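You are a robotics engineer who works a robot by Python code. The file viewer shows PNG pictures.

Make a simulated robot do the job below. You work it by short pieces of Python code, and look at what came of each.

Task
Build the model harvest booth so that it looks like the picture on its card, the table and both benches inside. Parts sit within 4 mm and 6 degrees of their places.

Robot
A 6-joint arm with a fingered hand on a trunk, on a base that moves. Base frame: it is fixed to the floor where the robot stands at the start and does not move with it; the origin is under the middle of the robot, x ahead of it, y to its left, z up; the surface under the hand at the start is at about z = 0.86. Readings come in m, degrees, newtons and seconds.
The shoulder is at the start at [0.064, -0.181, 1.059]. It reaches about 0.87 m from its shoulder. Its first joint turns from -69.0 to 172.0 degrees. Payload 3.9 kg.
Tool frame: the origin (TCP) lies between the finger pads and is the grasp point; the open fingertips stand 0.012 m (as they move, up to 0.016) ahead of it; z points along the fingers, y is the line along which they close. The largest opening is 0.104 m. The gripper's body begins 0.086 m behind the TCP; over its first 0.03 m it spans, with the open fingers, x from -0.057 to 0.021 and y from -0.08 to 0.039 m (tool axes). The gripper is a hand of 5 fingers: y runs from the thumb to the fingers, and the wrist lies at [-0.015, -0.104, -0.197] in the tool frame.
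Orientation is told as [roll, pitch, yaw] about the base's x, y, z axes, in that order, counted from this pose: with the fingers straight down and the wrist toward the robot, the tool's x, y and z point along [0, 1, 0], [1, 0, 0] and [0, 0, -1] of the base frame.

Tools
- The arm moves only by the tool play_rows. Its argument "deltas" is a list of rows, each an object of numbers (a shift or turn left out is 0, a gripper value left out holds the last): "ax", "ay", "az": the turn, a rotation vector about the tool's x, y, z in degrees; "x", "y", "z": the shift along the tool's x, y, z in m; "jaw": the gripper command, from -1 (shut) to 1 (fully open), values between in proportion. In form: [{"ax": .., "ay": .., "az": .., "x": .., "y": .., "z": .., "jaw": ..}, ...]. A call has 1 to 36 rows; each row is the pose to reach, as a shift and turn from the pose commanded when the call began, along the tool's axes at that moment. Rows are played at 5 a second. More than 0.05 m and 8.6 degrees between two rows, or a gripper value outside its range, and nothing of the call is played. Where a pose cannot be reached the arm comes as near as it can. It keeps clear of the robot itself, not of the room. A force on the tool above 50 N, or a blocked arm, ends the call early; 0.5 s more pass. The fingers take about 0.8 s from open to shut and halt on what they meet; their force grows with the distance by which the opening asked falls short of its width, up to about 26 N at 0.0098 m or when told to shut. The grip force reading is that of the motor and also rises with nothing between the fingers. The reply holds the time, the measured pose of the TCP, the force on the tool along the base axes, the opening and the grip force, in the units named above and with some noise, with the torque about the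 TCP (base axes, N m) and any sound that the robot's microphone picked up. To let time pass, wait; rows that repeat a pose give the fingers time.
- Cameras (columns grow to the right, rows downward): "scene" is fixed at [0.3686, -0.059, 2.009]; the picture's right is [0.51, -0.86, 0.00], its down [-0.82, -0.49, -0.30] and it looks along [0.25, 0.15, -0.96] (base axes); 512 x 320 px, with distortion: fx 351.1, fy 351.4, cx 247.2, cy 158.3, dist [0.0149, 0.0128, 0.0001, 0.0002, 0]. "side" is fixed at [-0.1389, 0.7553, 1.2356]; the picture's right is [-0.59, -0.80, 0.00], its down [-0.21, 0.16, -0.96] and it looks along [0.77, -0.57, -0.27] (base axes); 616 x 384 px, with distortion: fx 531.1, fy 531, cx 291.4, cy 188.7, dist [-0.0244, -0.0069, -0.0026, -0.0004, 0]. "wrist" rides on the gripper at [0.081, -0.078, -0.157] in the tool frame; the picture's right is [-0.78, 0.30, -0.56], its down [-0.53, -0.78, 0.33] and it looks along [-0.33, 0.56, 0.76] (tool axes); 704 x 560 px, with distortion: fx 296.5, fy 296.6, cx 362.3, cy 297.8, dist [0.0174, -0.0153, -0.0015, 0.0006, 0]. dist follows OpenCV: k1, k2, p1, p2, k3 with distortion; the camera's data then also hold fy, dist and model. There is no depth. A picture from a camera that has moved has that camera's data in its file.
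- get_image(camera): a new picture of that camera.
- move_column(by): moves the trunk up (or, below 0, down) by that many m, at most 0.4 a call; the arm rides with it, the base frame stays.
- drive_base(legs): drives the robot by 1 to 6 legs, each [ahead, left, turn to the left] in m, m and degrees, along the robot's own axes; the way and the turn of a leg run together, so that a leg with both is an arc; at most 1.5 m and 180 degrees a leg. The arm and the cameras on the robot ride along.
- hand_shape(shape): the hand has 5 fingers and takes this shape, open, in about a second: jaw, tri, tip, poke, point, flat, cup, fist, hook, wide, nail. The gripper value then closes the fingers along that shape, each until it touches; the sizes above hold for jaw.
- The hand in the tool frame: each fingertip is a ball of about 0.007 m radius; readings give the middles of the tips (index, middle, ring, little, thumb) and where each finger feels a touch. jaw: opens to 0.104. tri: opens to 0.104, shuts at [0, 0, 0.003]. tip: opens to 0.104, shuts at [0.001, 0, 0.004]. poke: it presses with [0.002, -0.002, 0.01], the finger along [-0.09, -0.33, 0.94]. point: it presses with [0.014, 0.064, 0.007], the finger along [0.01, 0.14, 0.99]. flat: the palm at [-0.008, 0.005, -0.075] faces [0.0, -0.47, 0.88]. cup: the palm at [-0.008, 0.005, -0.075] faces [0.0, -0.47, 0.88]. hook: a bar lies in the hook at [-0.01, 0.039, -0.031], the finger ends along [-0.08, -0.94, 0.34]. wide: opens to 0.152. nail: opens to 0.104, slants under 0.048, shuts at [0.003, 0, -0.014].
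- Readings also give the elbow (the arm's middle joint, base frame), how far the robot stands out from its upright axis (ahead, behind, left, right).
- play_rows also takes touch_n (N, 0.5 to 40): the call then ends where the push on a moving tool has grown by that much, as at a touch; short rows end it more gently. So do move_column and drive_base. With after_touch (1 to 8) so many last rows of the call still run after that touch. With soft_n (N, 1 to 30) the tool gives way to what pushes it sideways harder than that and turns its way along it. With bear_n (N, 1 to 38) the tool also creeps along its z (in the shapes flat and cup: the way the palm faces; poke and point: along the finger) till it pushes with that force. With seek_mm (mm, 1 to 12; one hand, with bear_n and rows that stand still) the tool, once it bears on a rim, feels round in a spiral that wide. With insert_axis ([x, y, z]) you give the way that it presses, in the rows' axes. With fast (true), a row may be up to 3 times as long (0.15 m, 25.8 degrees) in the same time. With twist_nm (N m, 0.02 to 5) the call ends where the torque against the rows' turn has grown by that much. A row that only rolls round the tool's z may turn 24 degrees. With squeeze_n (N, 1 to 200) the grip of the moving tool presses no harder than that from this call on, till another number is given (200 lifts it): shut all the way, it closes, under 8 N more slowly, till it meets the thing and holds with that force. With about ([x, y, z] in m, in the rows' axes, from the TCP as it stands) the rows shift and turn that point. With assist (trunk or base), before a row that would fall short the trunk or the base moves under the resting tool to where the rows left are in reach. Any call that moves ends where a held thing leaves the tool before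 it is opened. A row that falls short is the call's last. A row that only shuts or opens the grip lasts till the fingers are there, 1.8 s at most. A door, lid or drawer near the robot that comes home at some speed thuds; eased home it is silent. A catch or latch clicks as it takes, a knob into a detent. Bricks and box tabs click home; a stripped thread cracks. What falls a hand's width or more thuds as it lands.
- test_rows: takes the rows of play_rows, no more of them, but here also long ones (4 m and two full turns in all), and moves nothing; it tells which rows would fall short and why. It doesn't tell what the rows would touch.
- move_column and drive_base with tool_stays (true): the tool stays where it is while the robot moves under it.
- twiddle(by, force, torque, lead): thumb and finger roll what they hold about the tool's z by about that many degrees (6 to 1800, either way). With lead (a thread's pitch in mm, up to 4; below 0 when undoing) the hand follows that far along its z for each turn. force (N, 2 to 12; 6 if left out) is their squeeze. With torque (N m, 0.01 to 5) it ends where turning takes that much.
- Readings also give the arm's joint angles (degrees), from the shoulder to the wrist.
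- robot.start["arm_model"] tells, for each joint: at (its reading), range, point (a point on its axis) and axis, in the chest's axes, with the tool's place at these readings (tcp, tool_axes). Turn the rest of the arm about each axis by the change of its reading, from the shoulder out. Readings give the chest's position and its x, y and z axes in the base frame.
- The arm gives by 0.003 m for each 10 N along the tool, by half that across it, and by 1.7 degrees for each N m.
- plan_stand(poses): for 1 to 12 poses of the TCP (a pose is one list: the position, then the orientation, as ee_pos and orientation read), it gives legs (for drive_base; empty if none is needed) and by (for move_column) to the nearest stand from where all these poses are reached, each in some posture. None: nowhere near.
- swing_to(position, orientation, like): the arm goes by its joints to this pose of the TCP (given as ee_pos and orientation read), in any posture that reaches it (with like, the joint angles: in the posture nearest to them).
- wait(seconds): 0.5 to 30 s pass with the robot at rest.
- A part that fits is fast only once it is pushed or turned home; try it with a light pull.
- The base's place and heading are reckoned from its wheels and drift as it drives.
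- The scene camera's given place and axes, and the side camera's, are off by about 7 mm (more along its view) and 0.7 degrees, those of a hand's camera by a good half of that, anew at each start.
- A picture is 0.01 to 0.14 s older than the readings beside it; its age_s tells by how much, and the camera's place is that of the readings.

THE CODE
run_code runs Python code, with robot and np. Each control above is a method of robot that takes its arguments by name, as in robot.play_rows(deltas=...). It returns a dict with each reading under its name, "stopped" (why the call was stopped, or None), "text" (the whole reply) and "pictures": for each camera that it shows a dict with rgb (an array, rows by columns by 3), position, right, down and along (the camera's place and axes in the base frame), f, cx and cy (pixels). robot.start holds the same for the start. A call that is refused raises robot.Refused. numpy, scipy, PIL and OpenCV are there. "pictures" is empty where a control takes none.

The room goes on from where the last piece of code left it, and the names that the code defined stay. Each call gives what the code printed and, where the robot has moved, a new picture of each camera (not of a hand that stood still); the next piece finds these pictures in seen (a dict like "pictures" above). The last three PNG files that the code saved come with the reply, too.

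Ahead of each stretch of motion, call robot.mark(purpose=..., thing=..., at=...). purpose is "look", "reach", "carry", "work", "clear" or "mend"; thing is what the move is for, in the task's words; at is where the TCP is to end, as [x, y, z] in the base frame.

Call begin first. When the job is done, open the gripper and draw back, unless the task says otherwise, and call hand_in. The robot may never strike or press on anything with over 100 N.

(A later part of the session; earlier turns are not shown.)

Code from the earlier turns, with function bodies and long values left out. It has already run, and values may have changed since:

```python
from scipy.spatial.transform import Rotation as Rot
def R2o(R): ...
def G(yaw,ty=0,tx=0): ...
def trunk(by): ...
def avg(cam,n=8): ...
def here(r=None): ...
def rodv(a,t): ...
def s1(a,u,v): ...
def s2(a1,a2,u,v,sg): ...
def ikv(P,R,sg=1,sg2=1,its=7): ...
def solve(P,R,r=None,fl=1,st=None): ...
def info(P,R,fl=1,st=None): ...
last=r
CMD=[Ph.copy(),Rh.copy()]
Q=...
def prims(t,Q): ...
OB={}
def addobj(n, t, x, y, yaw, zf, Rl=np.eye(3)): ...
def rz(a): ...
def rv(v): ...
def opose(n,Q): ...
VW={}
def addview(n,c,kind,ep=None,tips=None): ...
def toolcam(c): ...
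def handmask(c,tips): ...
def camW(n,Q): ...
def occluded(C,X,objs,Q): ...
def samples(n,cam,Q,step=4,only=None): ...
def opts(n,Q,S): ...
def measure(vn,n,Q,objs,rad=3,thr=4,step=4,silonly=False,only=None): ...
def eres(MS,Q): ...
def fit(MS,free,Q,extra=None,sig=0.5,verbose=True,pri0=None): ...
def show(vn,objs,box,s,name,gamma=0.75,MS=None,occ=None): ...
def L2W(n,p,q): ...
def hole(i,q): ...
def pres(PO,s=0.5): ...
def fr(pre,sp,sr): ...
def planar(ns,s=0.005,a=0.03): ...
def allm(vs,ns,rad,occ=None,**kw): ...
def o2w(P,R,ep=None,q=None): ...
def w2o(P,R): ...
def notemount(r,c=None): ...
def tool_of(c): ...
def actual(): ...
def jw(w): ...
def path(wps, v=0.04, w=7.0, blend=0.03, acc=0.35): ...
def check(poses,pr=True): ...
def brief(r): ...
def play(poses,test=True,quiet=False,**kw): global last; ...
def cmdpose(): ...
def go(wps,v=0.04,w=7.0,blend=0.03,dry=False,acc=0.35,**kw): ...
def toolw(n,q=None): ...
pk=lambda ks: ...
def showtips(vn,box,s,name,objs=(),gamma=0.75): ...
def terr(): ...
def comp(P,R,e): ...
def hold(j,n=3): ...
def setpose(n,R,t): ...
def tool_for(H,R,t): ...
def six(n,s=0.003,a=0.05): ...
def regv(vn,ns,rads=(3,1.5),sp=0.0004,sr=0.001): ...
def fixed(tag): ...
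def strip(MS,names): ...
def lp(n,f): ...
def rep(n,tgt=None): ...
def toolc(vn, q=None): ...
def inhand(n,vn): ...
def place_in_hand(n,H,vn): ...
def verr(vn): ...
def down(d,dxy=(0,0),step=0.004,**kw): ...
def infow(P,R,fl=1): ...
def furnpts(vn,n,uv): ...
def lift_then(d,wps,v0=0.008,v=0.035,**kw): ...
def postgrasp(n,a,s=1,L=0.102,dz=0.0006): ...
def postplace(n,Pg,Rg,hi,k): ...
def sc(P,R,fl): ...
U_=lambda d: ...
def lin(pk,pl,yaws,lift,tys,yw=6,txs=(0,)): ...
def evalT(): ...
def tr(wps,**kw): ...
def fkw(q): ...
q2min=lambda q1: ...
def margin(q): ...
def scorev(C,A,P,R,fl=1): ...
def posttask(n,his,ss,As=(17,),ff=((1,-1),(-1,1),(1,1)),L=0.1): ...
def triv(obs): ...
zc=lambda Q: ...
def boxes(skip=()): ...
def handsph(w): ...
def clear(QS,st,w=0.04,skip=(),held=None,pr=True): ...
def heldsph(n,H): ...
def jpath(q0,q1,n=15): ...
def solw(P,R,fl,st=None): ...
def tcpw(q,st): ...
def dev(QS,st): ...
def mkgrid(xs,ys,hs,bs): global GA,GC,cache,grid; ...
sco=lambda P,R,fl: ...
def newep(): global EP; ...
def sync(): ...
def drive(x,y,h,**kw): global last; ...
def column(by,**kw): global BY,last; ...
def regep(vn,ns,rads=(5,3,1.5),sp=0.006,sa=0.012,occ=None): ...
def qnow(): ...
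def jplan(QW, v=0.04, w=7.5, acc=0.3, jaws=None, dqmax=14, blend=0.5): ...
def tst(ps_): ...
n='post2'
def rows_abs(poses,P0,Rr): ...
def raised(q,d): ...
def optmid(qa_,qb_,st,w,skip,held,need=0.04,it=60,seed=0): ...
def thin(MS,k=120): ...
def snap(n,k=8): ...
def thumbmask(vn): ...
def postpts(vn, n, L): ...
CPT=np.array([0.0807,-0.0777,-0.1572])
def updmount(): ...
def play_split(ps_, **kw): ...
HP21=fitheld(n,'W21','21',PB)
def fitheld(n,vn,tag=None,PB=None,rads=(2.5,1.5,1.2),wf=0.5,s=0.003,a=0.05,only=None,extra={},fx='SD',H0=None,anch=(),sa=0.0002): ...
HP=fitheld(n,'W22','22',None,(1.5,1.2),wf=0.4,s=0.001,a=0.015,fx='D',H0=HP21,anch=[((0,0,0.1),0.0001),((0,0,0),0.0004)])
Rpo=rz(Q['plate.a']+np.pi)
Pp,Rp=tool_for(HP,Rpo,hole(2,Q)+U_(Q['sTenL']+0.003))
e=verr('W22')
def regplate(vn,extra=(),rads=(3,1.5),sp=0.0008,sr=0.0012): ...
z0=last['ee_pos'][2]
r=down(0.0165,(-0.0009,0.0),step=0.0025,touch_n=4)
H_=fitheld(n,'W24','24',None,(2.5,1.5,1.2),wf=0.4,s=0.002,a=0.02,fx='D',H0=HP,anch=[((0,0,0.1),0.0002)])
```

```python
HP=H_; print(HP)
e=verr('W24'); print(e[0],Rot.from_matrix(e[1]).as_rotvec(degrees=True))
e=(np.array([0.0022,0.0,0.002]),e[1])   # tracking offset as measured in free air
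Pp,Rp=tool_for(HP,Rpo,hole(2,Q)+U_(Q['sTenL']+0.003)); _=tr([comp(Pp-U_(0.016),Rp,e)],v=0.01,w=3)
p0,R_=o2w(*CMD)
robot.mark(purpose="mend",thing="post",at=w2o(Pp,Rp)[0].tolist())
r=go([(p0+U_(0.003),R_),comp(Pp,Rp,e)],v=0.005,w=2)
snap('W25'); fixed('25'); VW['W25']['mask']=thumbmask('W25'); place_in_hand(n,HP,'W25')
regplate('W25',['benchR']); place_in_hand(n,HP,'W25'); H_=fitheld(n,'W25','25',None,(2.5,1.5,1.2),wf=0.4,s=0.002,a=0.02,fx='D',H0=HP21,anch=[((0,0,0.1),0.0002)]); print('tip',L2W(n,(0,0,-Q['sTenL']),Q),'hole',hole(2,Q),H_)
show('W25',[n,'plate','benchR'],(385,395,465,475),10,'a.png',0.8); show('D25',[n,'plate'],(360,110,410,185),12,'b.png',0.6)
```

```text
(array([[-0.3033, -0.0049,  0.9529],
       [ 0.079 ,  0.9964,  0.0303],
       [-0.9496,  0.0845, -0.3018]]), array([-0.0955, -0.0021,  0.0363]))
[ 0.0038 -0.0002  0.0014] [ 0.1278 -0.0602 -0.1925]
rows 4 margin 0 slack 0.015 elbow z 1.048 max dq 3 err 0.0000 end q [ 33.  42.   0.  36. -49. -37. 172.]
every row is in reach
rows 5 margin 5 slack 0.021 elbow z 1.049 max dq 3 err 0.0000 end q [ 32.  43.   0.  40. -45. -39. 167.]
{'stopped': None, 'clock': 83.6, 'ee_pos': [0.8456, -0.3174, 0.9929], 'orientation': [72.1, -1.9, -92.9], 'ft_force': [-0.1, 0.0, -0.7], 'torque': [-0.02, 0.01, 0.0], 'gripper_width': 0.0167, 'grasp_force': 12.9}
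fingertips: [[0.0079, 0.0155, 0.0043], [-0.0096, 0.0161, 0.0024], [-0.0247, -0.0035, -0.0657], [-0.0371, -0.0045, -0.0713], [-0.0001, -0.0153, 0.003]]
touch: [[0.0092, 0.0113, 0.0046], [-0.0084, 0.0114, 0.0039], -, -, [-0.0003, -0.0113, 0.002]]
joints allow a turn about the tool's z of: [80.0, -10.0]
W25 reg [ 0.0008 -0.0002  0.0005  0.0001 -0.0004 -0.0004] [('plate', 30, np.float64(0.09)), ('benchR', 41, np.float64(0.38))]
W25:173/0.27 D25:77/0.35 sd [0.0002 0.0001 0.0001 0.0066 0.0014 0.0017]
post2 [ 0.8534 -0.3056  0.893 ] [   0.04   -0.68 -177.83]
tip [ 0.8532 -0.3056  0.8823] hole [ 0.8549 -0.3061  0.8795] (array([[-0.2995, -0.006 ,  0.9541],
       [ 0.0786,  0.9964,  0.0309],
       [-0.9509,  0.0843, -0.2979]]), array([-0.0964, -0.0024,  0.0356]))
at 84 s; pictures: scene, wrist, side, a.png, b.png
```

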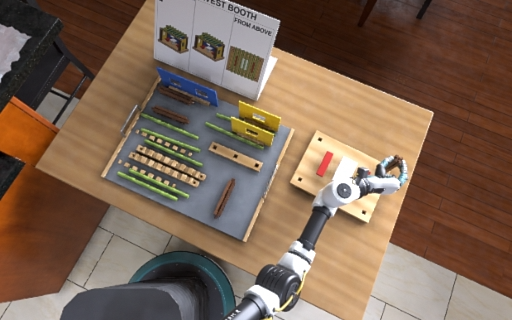

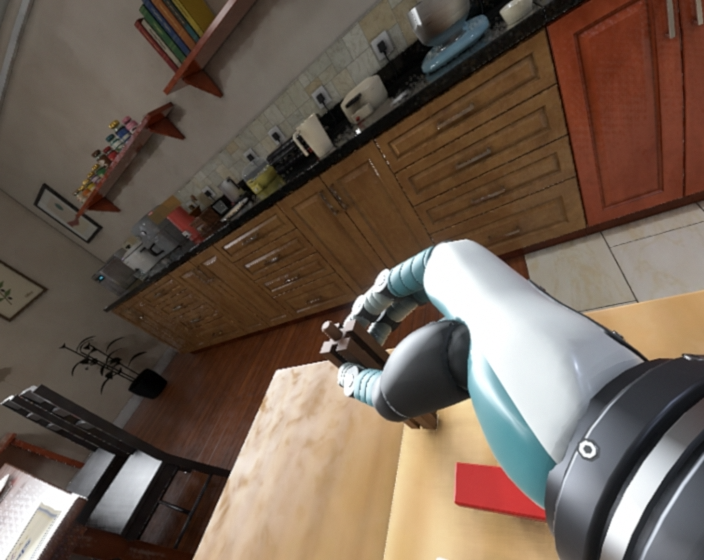

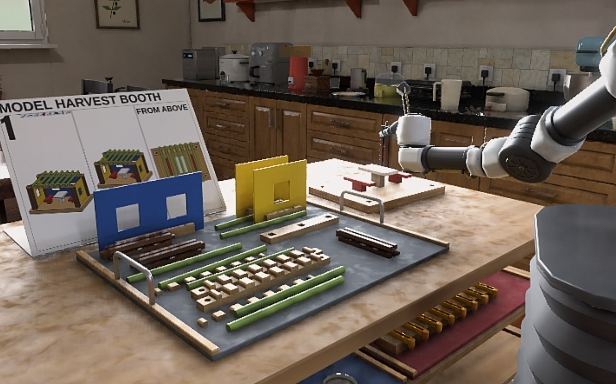

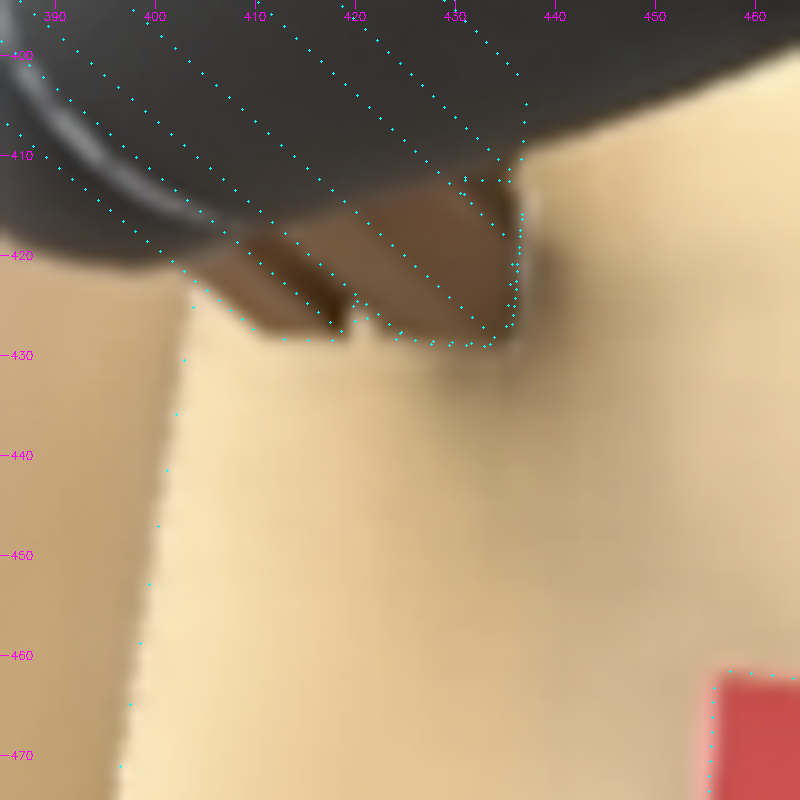

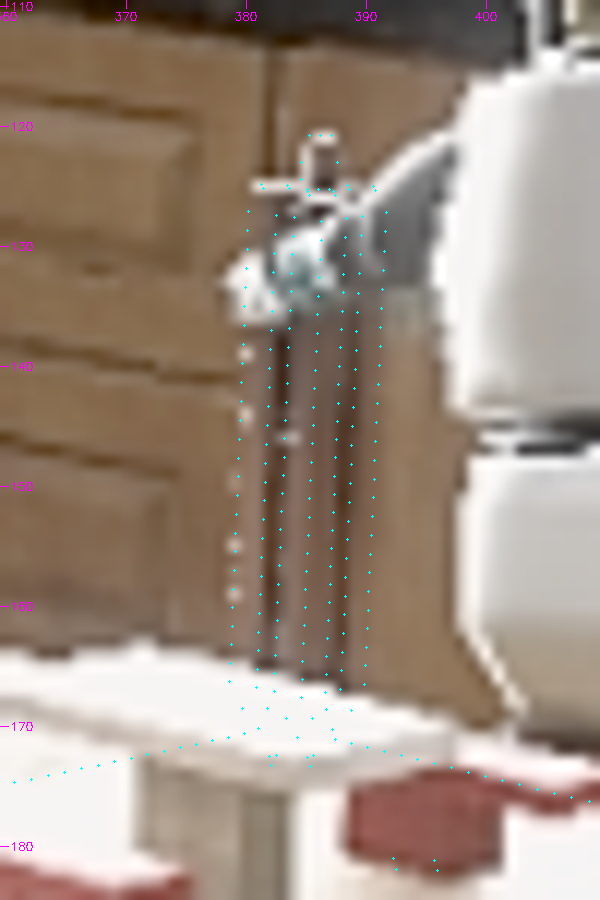

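```python
HP=H_; z0=last['ee_pos'][2]
robot.mark(purpose="carry",thing="post",at=(CMD[0]-U_(0.014)).tolist())
p0,R_=o2w(*CMD); d=np.array([0.0016,-0.0004,0])
ps_=[(*w2o(p0+d,R_),None)]+[(*w2o(p0+d-U_(z),R_),None) for z in np.arange(0.0015,0.0166,0.0025)]
r=play(ps_,touch_n=3.5); print(z0-r['ee_pos'][2],r['joint angles'])
snap('W26'); fixed('26'); VW['W26']['mask']=thumbmask('W26'); place_in_hand(n,HP,'W26')
regplate('W26',['benchR']); place_in_hand(n,HP,'W26'); H_=fitheld(n,'W26','26',None,(2.5,1.5,1.2),wf=0.4,s=0.002,a=0.02,fx='D',H0=HP21,anch=[((0,0,0.1),0.0002)]); print('tip',L2W(n,(0,0,-Q['sTenL']),Q),'hole',hole(2,Q),H_)
show('W26',[n,'plate','benchR'],(385,395,465,475),10,'a.png',0.8); show('D26',[n,'plate'],(360,110,410,185),12,'b.png',0.6)
```

```text
{'stopped': "stopped in row 8: the force on the tool changed by as much as was asked; the commanded pose now lies on the row's line, as far along as the tool got", 'clock': 86.0, 'ee_pos': [0.8468, -0.3174, 0.9803], 'orientation': [72.3, -1.9, -93.0], 'ft_force': [-0.4, -0.3, 0.8], 'torque': [0.02, 0.01, -0.03], 'gripper_width': 0.0164, 'grasp_force': 16.4}
fingertips: [[0.0099, 0.0151, 0.0036], [-0.0082, 0.0166, 0.0028], [-0.0247, -0.0035, -0.0657], [-0.0371, -0.0045, -0.0713], [0.0002, -0.0147, 0.0032]]
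touch: [[0.0096, 0.0105, 0.0058], [-0.0082, 0.0111, 0.0033], -, -, [0.0003, -0.0111, 0.0019]]
joints allow a turn about the tool's z of: [100.0, 0.0]
stopped in row 8: the force on the tool changed by as much as was asked; the commanded pose now lies on the row's line, as far along as the tool got
0.012600000000000056 [31.9, 42.5, 0.0, 38.1, -46.9, -38.0, 169.4]
W26 reg [ 0.0003 -0.0007  0.0003 -0.0002 -0.0001 -0.0004] [('plate', 19, np.float64(0.1)), ('benchR', 51, np.float64(0.44))]
W26:163/0.22 D26:69/0.41 sd [0.0003 0.0002 0.0001 0.0066 0.0016 0.0027]
post2 [ 0.8551 -0.3064  0.8798] [  -0.19   -0.64 -177.51]
tip [ 0.855  -0.3064  0.8691] hole [ 0.8549 -0.3061  0.8795] (array([[-0.2971, -0.0077,  0.9548],
       [ 0.0865,  0.9956,  0.0349],
       [-0.9509,  0.0929, -0.2951]]), array([-0.0958, -0.0025,  0.0356]))
at 86 s; pictures: scene, wrist, side, a.png, b.png
```

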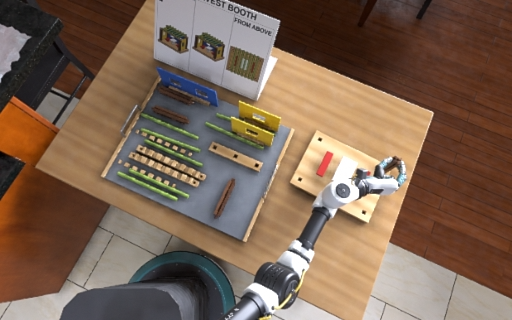

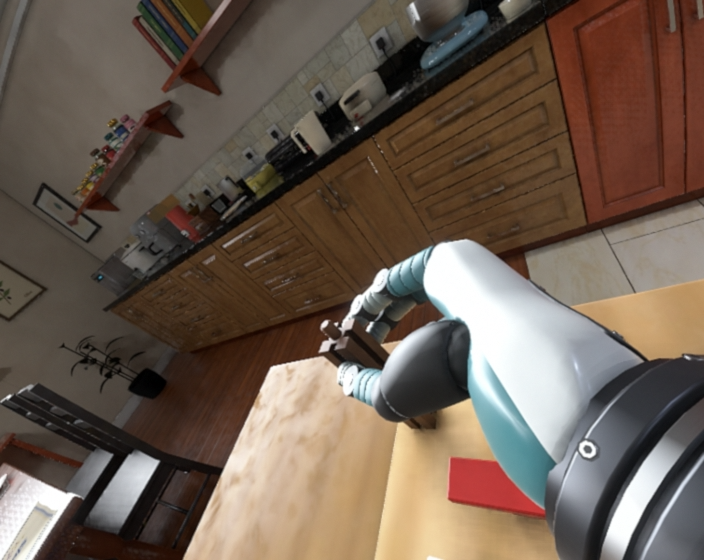

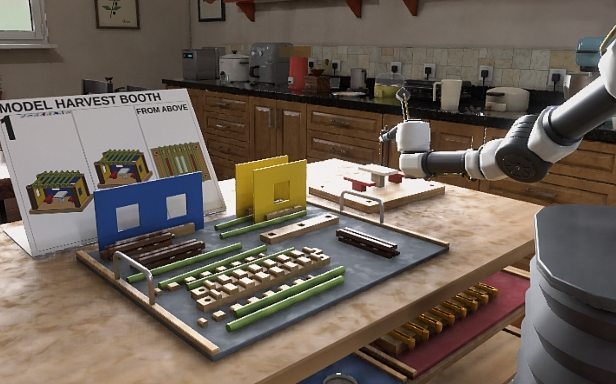

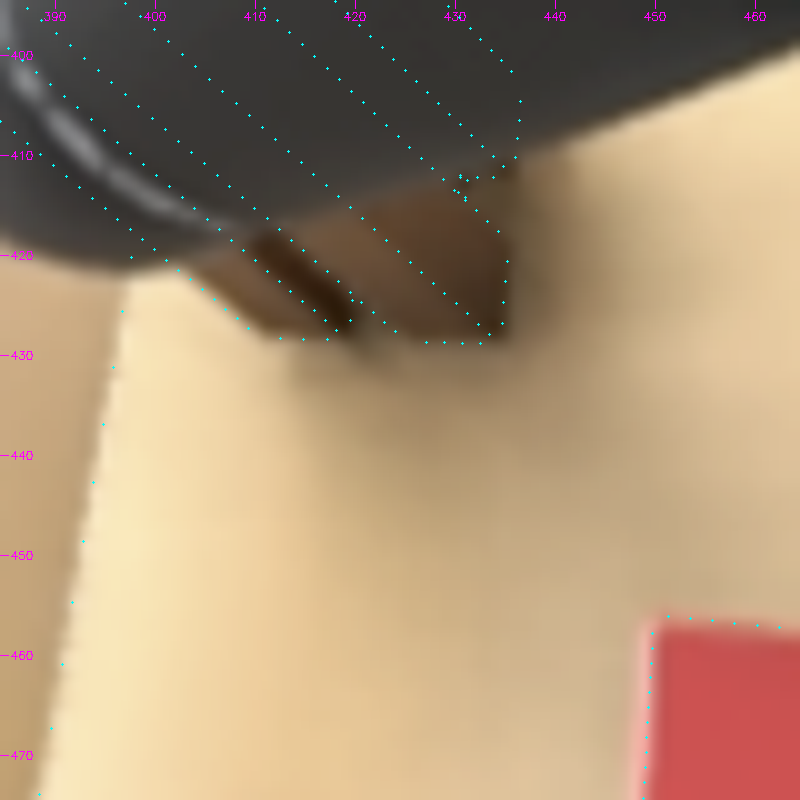

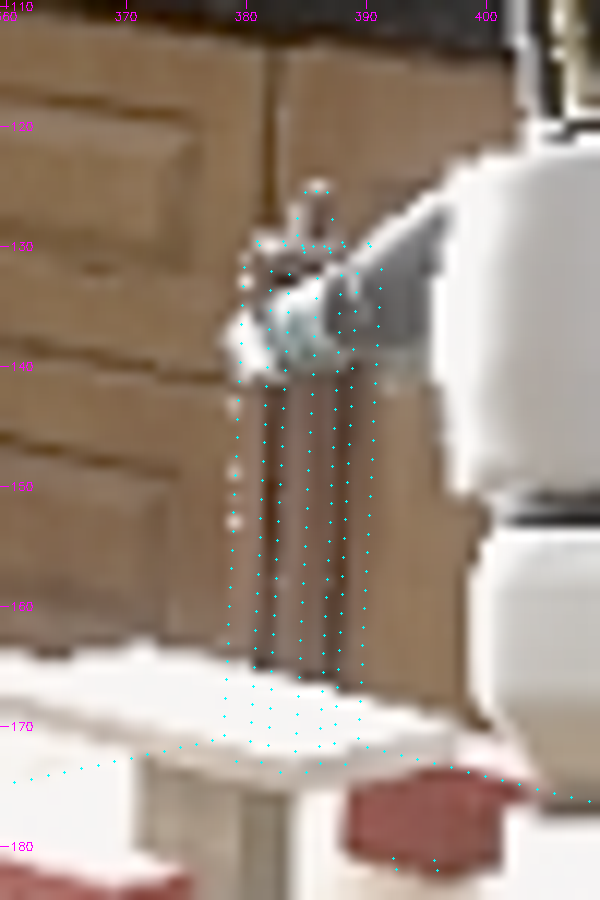

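```python
robot.mark(purpose="work",thing="post",at=CMD[0].tolist())
z0=last['ee_pos'][2]; r=down(0.004,step=0.002,touch_n=7); print(z0-r['ee_pos'][2])
```

```text
{'stopped': None, 'clock': 87.0, 'ee_pos': [0.8472, -0.3171, 0.9801], 'orientation': [72.5, -1.9, -93.1], 'ft_force': [-0.9, -0.6, 5.2], 'torque': [-0.05, -0.03, 0.0], 'gripper_width': 0.0165, 'grasp_force': 17.4}
fingertips: [[0.0089, 0.0154, 0.0037], [-0.0091, 0.0157, 0.0036], [-0.0247, -0.0035, -0.0657], [-0.0371, -0.0045, -0.0713], [0.0009, -0.0144, 0.0032]]
touch: [[0.0083, 0.011, 0.0056], [-0.0088, 0.0112, 0.0028], -, -, [0.0, -0.0104, 0.0025]]
joints allow a turn about the tool's z of: [100.0, 0.0]
0.00019999999999997797
at 87 s; pictures: scene, wrist, side
```

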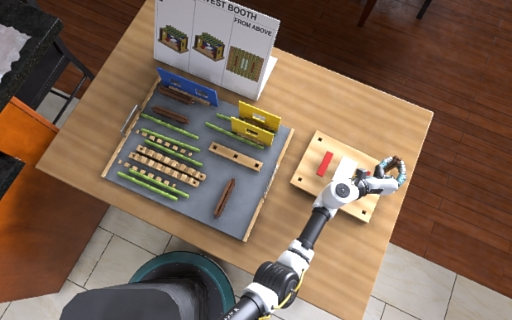

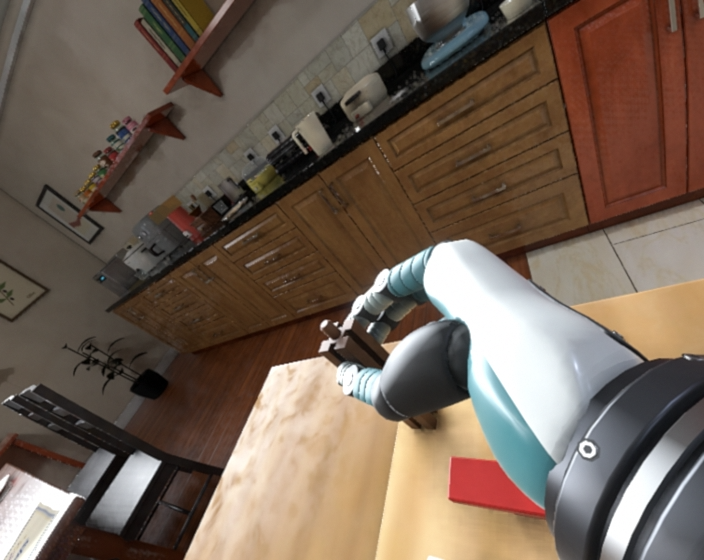

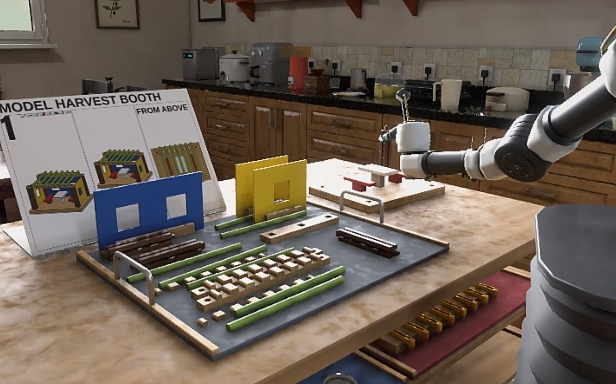

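```python
setpose('post2',rz(Q['plate.a']),hole(2,Q))
def postgrasp(n,a,s=1,L=0.1,dz=0.0016,y=0.0):
    Ro,to=opose(n,Q); u=-Ro[:,2]; uy=np.degrees(np.arctan2(u[1],u[0])); Rg=G(uy+90*s,-a*s)
    Pg=to+Ro[:,2]*L; return Pg-Rg@np.array([0,y,0.0033])+[0,0,dz],Rg
robot.mark(purpose="clear",thing="post",at=(CMD[0]+[-0.03,0,0.06]).tolist())
r=play([(CMD[0]+U_(0.003),CMD[1],None),(CMD[0]+U_(0.003),CMD[1],jw(0.04))],quiet=True); print(r['gripper_width'],r['ft_force'])
n='post1'; Pg,Rg=postgrasp(n,17.5); p0,R_=o2w(*CMD)
qa_=solw(p0+[-0.03,0,0.065],R_,1); qb_=solw(Pg+[0.02,-0.005,0.075],Rg,1)
CV=optmid(qa_,qb_,here(),0.04,(),None,it=100)
QW=[qnow()]+CV[::3]+[solw(Pg+U_(0.03),Rg,1)]
QS,ps_=jplan(QW,w=7.3,jaws=[jw(0.04)]*3+[jw(0.035)]*4); m_=check(ps_); cl=clear(QS[2:-3],here(),0.04); tst(ps_)
assert m_[0]>0 and min(v[0] for v in cl.values())>0.003
robot.mark(purpose="reach",thing="post",at=w2o(Pg,Rg)[0].tolist())
r=play_split(ps_)
snap('W27'); fixed('27')
MS27=regv('W27',['post1','pole1','pole2','beam2','beam1','yelN','pole6'],(3,1.5),0.0008,0.002); print(verr('W27')[0])
show('W27',list(OB),(200,150,520,520),3,'a.png'); show('D27',['post2','plate'],(360,110,410,185),12,'b.png',0.6)
```

```text
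0.0395 [0.3, -0.8, 0.2]
  mid [ 19.  53.   0.  98.  21. -81.  24.] [ 0.603  0.044 15.032]
rows 35 margin 2 slack 0.018 elbow z 0.993 max dq 12 err 0.0000 end q [ -4.  41.   0. 135.  55. -78. -39.]
  clear {'thumb': (0.03, 'post2', 0), 'fing': (0.033, 'post2', 0)}
35 every row is in reach
{'stopped': None, 'clock': 96.2, 'ee_pos': [0.466, 0.089, 0.9159], 'orientation': [-17.5, 0.0, 95.4], 'ft_force': [0.6, -0.4, 0.2], 'torque': [0.02, -0.02, 0.01], 'gripper_width': 0.0349, 'grasp_force': 0.0}
fingertips: [[0.0093, 0.0255, 0.0043], [-0.0082, 0.0255, 0.0041], [-0.0247, -0.0072, -0.0548], [-0.0358, -0.0087, -0.0609], [-0.0007, -0.0261, 0.0034]]
joints allow a turn about the tool's z of: [60.0, -40.0]
W27 reg [ 0.0011 -0.0004 -0.0002  0.0011 -0.003  -0.0002] 507 0.26
[-0.0009 -0.0011  0.0018]
at 96 s; pictures: scene, wrist, side, a.png, b.png
```

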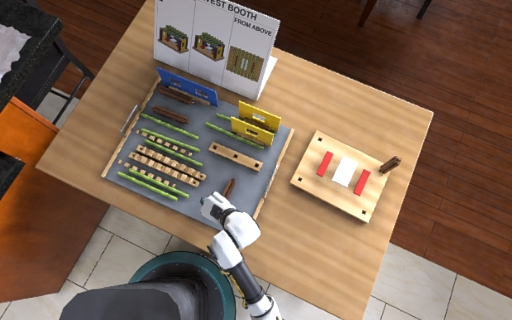

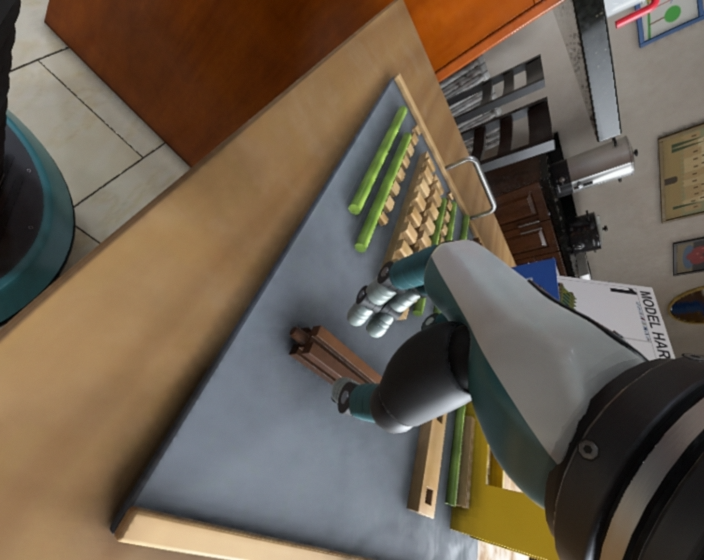

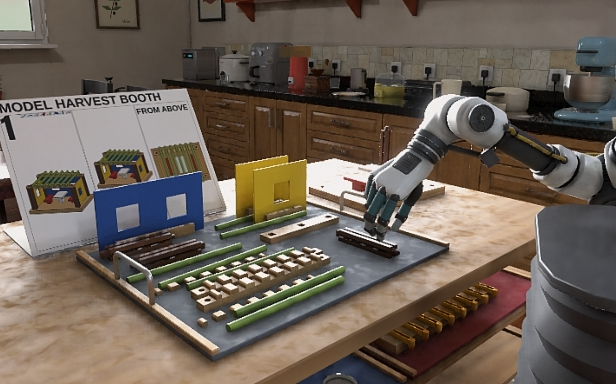

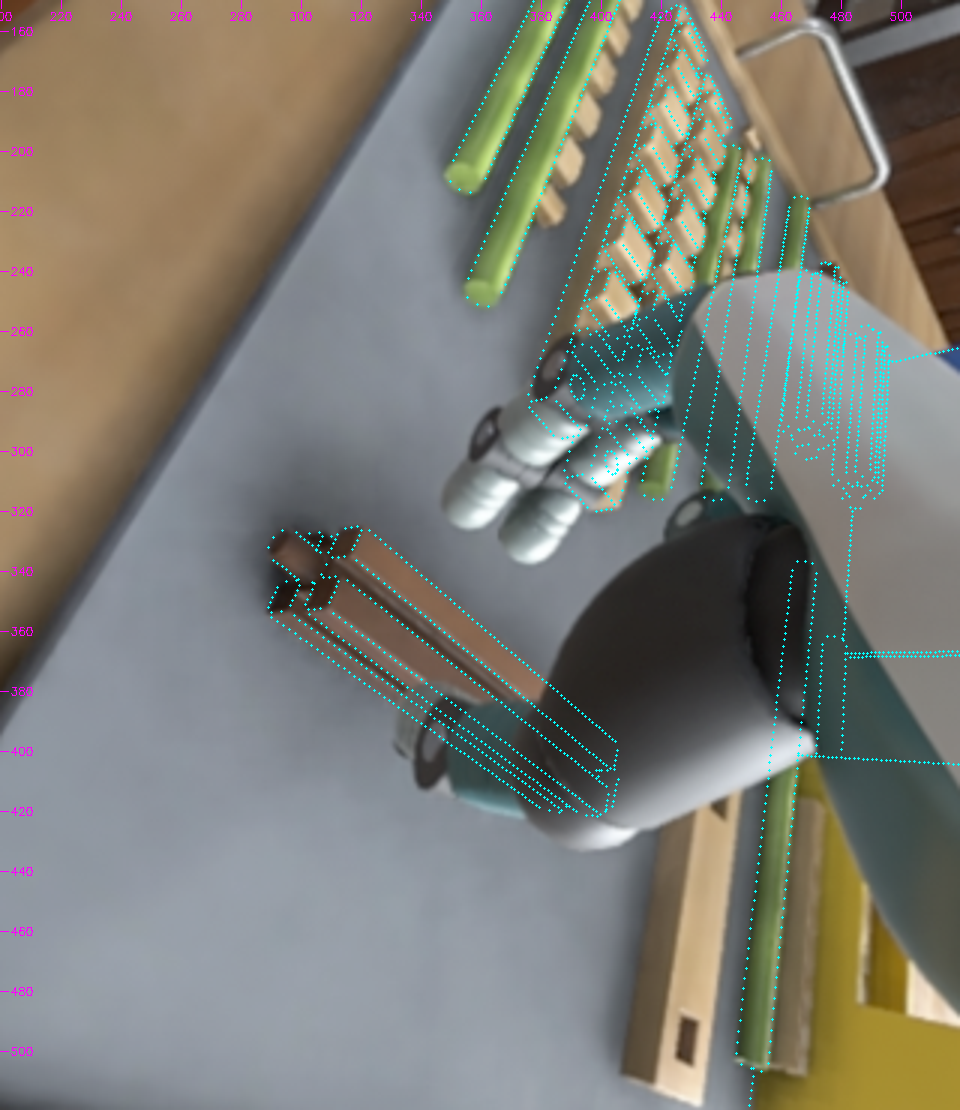

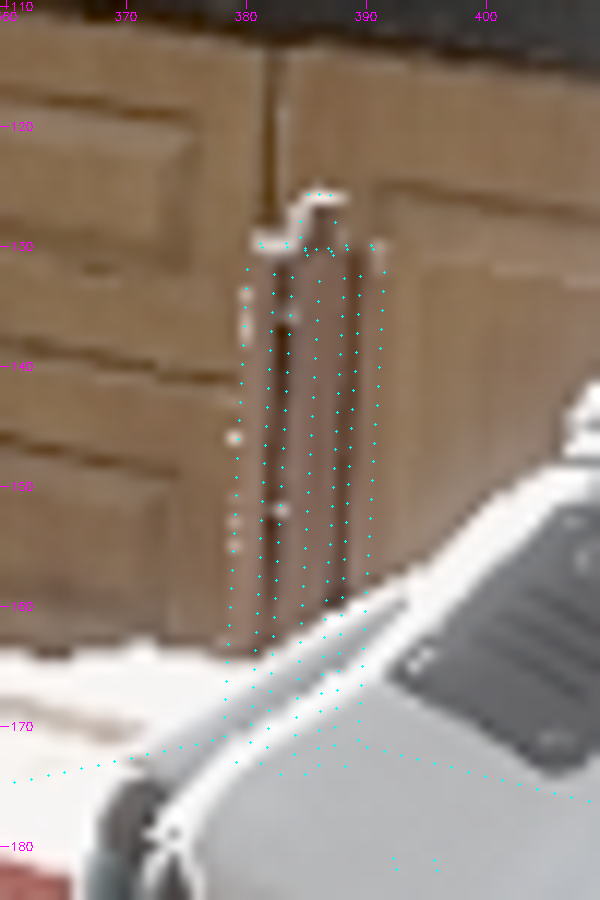

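```python
e=verr('W27'); e=(e[0]*[1,1,0.6],e[1])
r=go([comp(Pg,Rg,e)],v=0.012)
r=play(hold(-1,1),squeeze_n=18)
snap('W28'); regv('W28',['pole1','pole2','beam2','beam1','yelN','pole6'],(3,1.5),0.0008,0.002); HP=inhand(n,'W28'); print(HP)
```

```text
rows 5 margin 10 slack 0.319 elbow z 0.972 max dq 2 err 0.0000 end q [ -5.  35.   0. 131.  52. -78. -45.]
{'stopped': None, 'clock': 98.4, 'ee_pos': [0.4691, 0.0927, 0.8833], 'orientation': [-17.5, -0.1, 95.4], 'ft_force': [-0.3, -0.5, 1.9], 'torque': [0.07, 0.04, 0.03], 'gripper_width': 0.0349, 'grasp_force': 0.1}
fingertips: [[0.0088, 0.0248, 0.0036], [-0.0082, 0.0255, 0.0041], [-0.0247, -0.0072, -0.0548], [-0.0358, -0.0087, -0.0609], [-0.0007, -0.0261, 0.0034]]
touch: [[0.0129, 0.0256, 0.0121], -, -, -, -]
joints allow a turn about the tool's z of: [60.0, -40.0]
{'stopped': None, 'clock': 99.9, 'ee_pos': [0.4698, 0.091, 0.884], 'orientation': [-17.5, -0.2, 95.3], 'ft_force': [0.3, 0.8, 3.7], 'torque': [0.04, 0.04, -0.05], 'gripper_width': 0.0153, 'grasp_force': 18.1}
mean force: [-0.06, 0.9, 3.25]
fingertips: [[0.0095, 0.0136, 0.0041], [-0.0078, 0.0147, 0.0042], [-0.025, -0.007, -0.0622], [-0.0364, -0.0085, -0.0673], [-0.0001, -0.0167, 0.0026]]
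touch: [[0.0112, 0.0108, 0.0056], [-0.0073, 0.0108, 0.0036], -, -, [0.0005, -0.0123, 0.0019]]
joints allow a turn about the tool's z of: [60.0, -40.0]
W28 reg [ 0.0012 -0.0003 -0.0001 -0.0006 -0.0019 -0.0002] 352 0.25
(array([[-0.3021,  0.0027,  0.9533],
       [ 0.0021,  1.    , -0.0021],
       [-0.9533,  0.0014, -0.3021]]), array([-0.0923, -0.0002,  0.0344]))
at 100 s; pictures: scene, wrist, side
```

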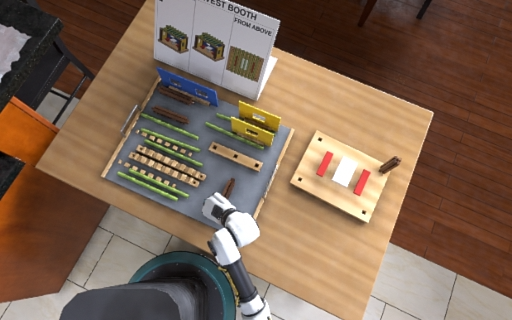

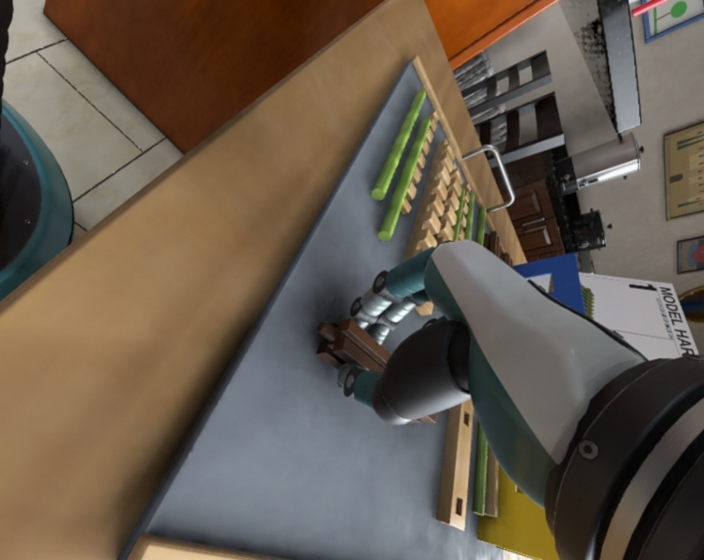

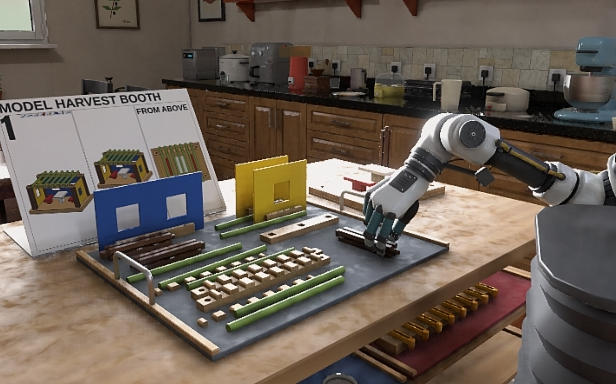

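```python
Pp,Rp=tool_for(HP,Rpo,hole(1,Q)); p0,R_=o2w(*CMD)
robot.mark(purpose="carry",thing="post",at=w2o(Pp,Rp)[0].tolist())
r=go([(p0+[0.002,0,0.03],R_),(p0+[0.025,0.0,0.08],R_)],v=0.02)
snap('W29'); fixed('29'); VW['W29']['mask']=thumbmask('W29'); place_in_hand(n,HP,'W29')
regv('W29',['pole1','pole2','beam2','yelN','pole6'],(3,1.5),0.0008,0.002); place_in_hand(n,HP,'W29')
HP29=fitheld(n,'W29','29',None,(3,2.5,1.5,1.2)); print(HP29)
showtips('W29',(300,300,470,450),7,'a.png',[n],0.55); show('D29',[n],(320,170,430,230),9,'b.png',0.6); show('S29',[n],(205,160,255,210),12,'c.png')
```

```text
rows 7 margin 10 slack 0.322 elbow z 0.976 max dq 3 err 0.0000 end q [  5.  47.   0. 133.  63. -81. -35.]
{'stopped': None, 'clock': 101.9, 'ee_pos': [0.4944, 0.0907, 0.9629], 'orientation': [-17.4, -0.1, 95.4], 'ft_force': [-0.2, 0.7, -0.4], 'torque': [0.0, 0.04, -0.01], 'gripper_width': 0.0148, 'grasp_force': 12.7}
fingertips: [[0.0075, 0.0136, 0.0057], [-0.0078, 0.0147, 0.0042], [-0.0254, -0.0039, -0.0665], [-0.0372, -0.0049, -0.0713], [0.001, -0.0163, 0.0029]]
touch: [[0.0089, 0.011, 0.005], [-0.0077, 0.0099, 0.0039], -, -, [0.0001, -0.0109, 0.0021]]
joints allow a turn about the tool's z of: [60.0, -40.0]
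W29 reg [ 0.0026  0.0004 -0.0017  0.0028 -0.0028  0.0018] 387 0.2
W29:165/0.26 S29:60/0.43 D29:91/0.14 sd [0.0002 0.0001 0.0002 0.0016 0.0065 0.0021]
post1 [0.592  0.1073 0.9577] [-90.89 -86.91  96.2 ]
(array([[-0.3018,  0.0035,  0.9534],
       [ 0.0561,  0.9983,  0.0141],
       [-0.9517,  0.0577, -0.3015]]), array([-0.0923, -0.0031,  0.0332]))
at 102 s; pictures: scene, wrist, side, a.png, b.png, c.png
```

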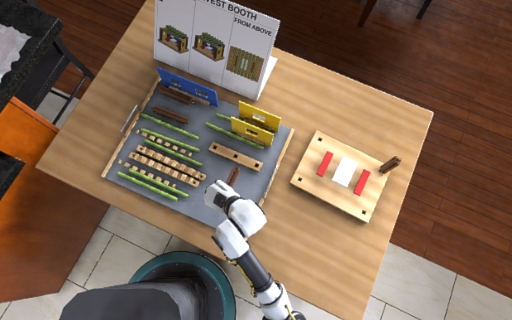

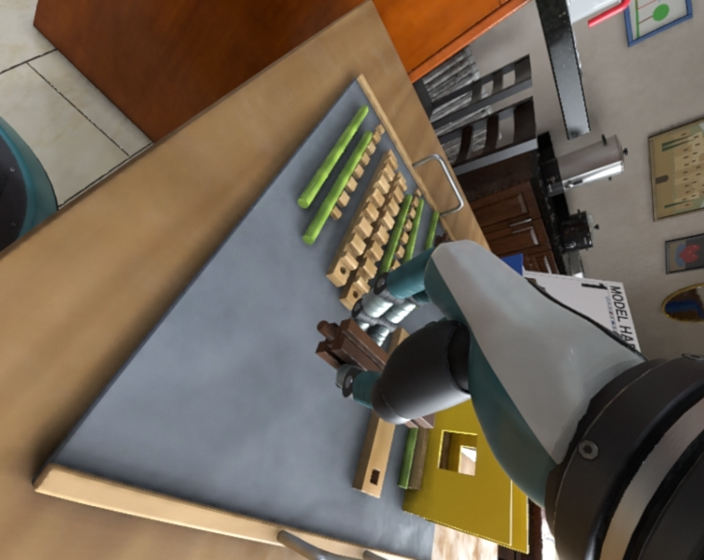

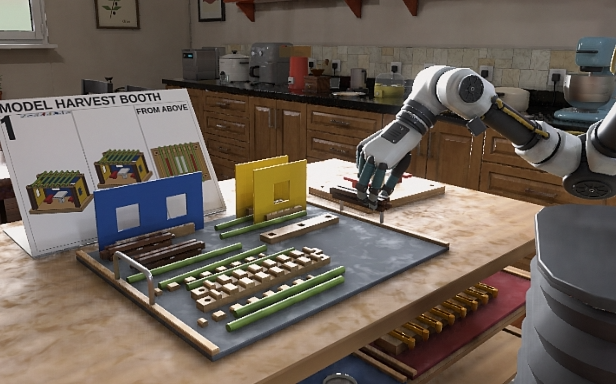

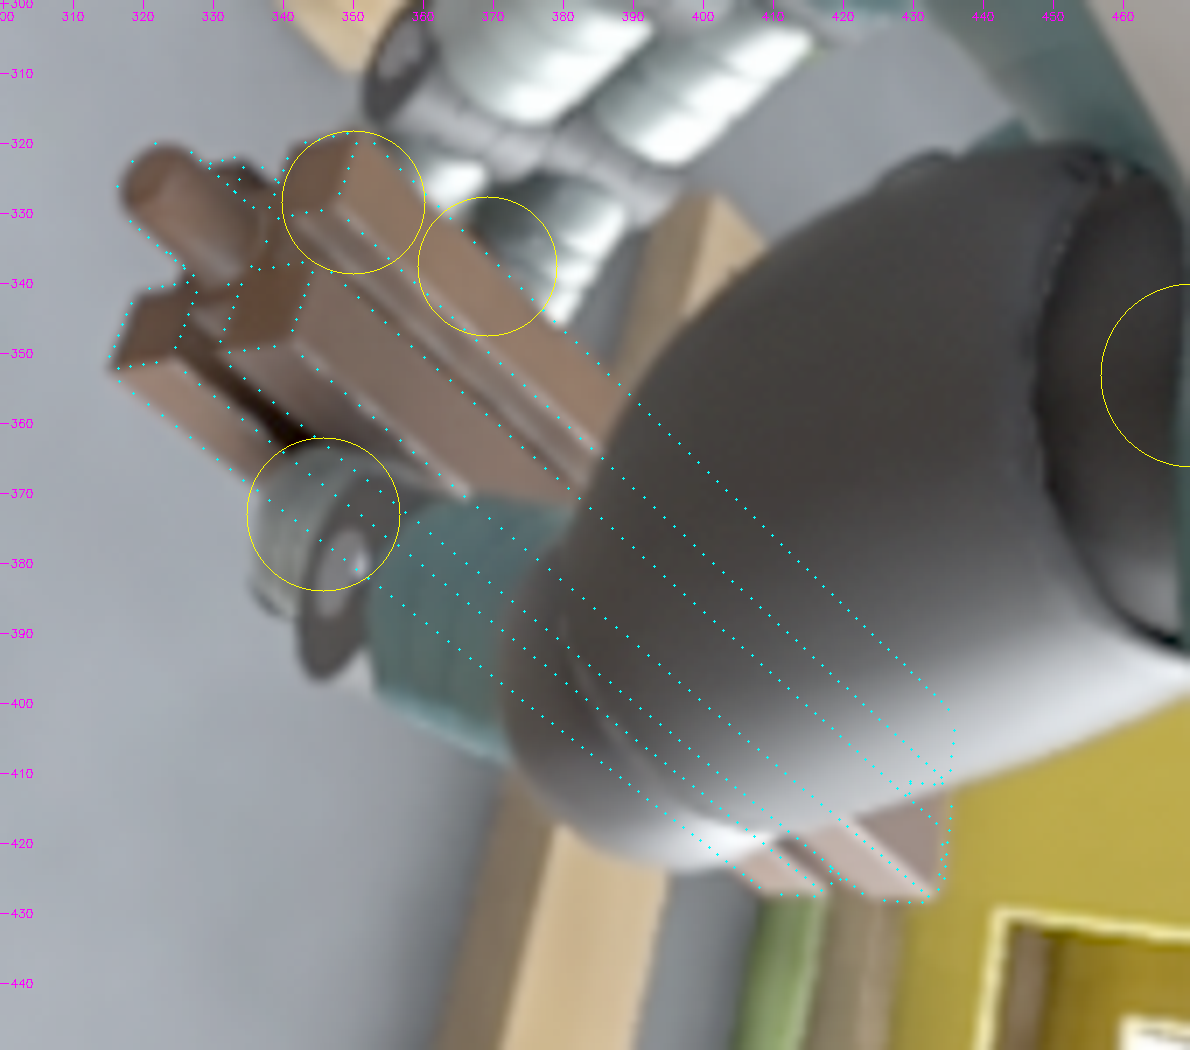

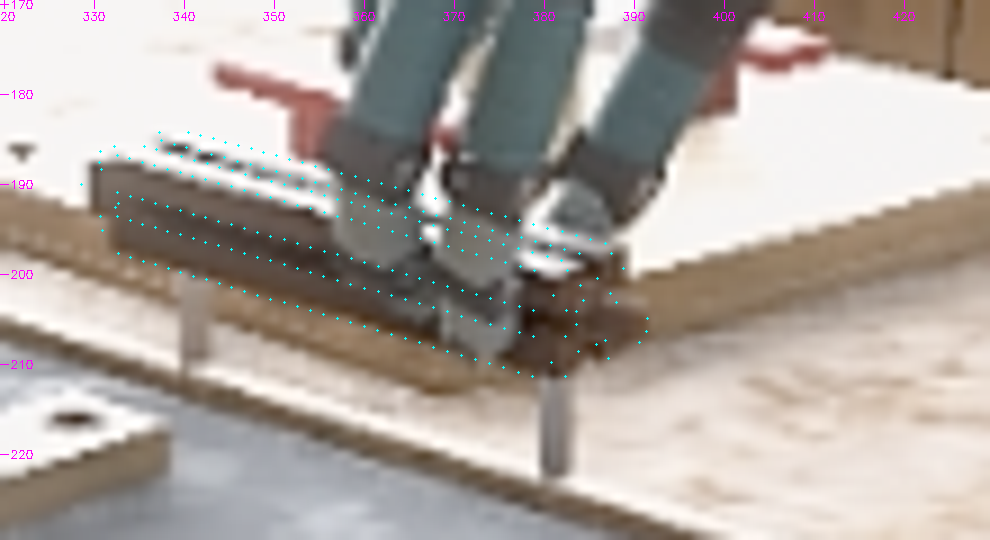

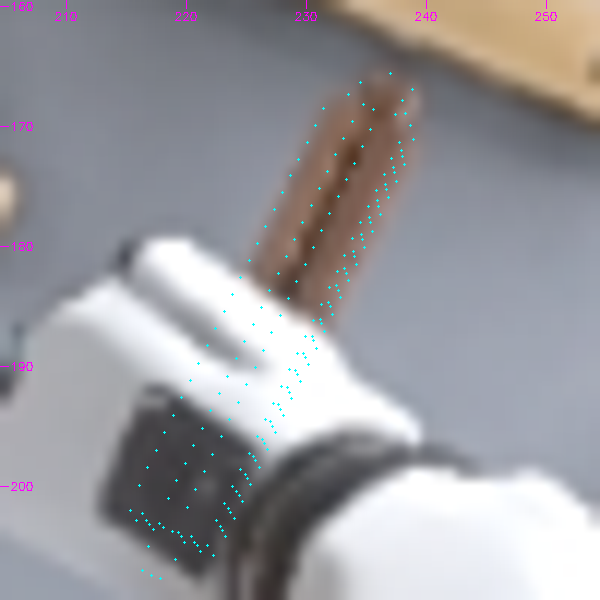

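```python
def rescale(H,p,ytar):
    # slide the in-hand pose along the camera's rays so that local point p has tool y = ytar
    x=H[0]@np.array(p)+H[1]; k=(ytar-CPT[1])/(x[1]-CPT[1]); return H[0],H[1]+(k-1)*(x-CPT)
HP29=rescale(HP29,(0,0,0.097),-0.0003); HP=HP29; print(HP,HP[0]@[0,0,0.097]+HP[1])
Pp,Rp=tool_for(HP,Rpo,hole(1,Q)); print(Pp,R2o(Rp),infow(Pp,Rp))
qa_=qnow(); qb_=solw(Pp+[-0.015,0,0.09],Rp,1)
CV=optmid(qa_,qb_,here(),0.022,(n,),heldsph(n,HP),it=150)
QS,ps_=jplan(CV[::3]+[solw(Pp+U_(0.025),Rp,1)],w=7.2); m_=check(ps_); cl=clear(QS[1:],here(),0.022,(n,),heldsph(n,HP)); tst(ps_)
_=clear([solw(Pp-U_(0.002),Rp,1)],here(),0.022,(n,))
```

```text
(array([[-0.3018,  0.0035,  0.9534],
       [ 0.0561,  0.9983,  0.0141],
       [-0.9517,  0.0577, -0.3015]]), array([-0.0939, -0.0017,  0.0363])) [-0.0014 -0.0003  0.0071]
[ 0.8411 -0.0764  0.9799] [ 72.4496  -0.8077 -91.348 ] q [ 39.  21.   0.  47. -60. -56. 165.] m 7 slack 0.031 elbow [ 0.35 -0.04  1.02]
  mid [ 20.  33.   0. 111.   6. -83.  37.] [ 0.438  0.04  12.648]
rows 32 margin 11 slack 0.039 elbow z 0.992 max dq 10 err 0.0000 end q [ 39.  21.   0.  51. -57. -58. 160.]
  clear {'forearm': (0.036, 'handleR', 30), 'wrist': (0.026, 'handleR', 30), 'held': (0.008, 'plate', 30)}
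32 every row is in reach
  clear {'ring': (0.033, 'benchL', 0), 'forearm': (0.011, 'handleR', 0), 'wrist': (0.005, 'handleR', 0)}
at 102 s; pictures: scene, wrist, side
```

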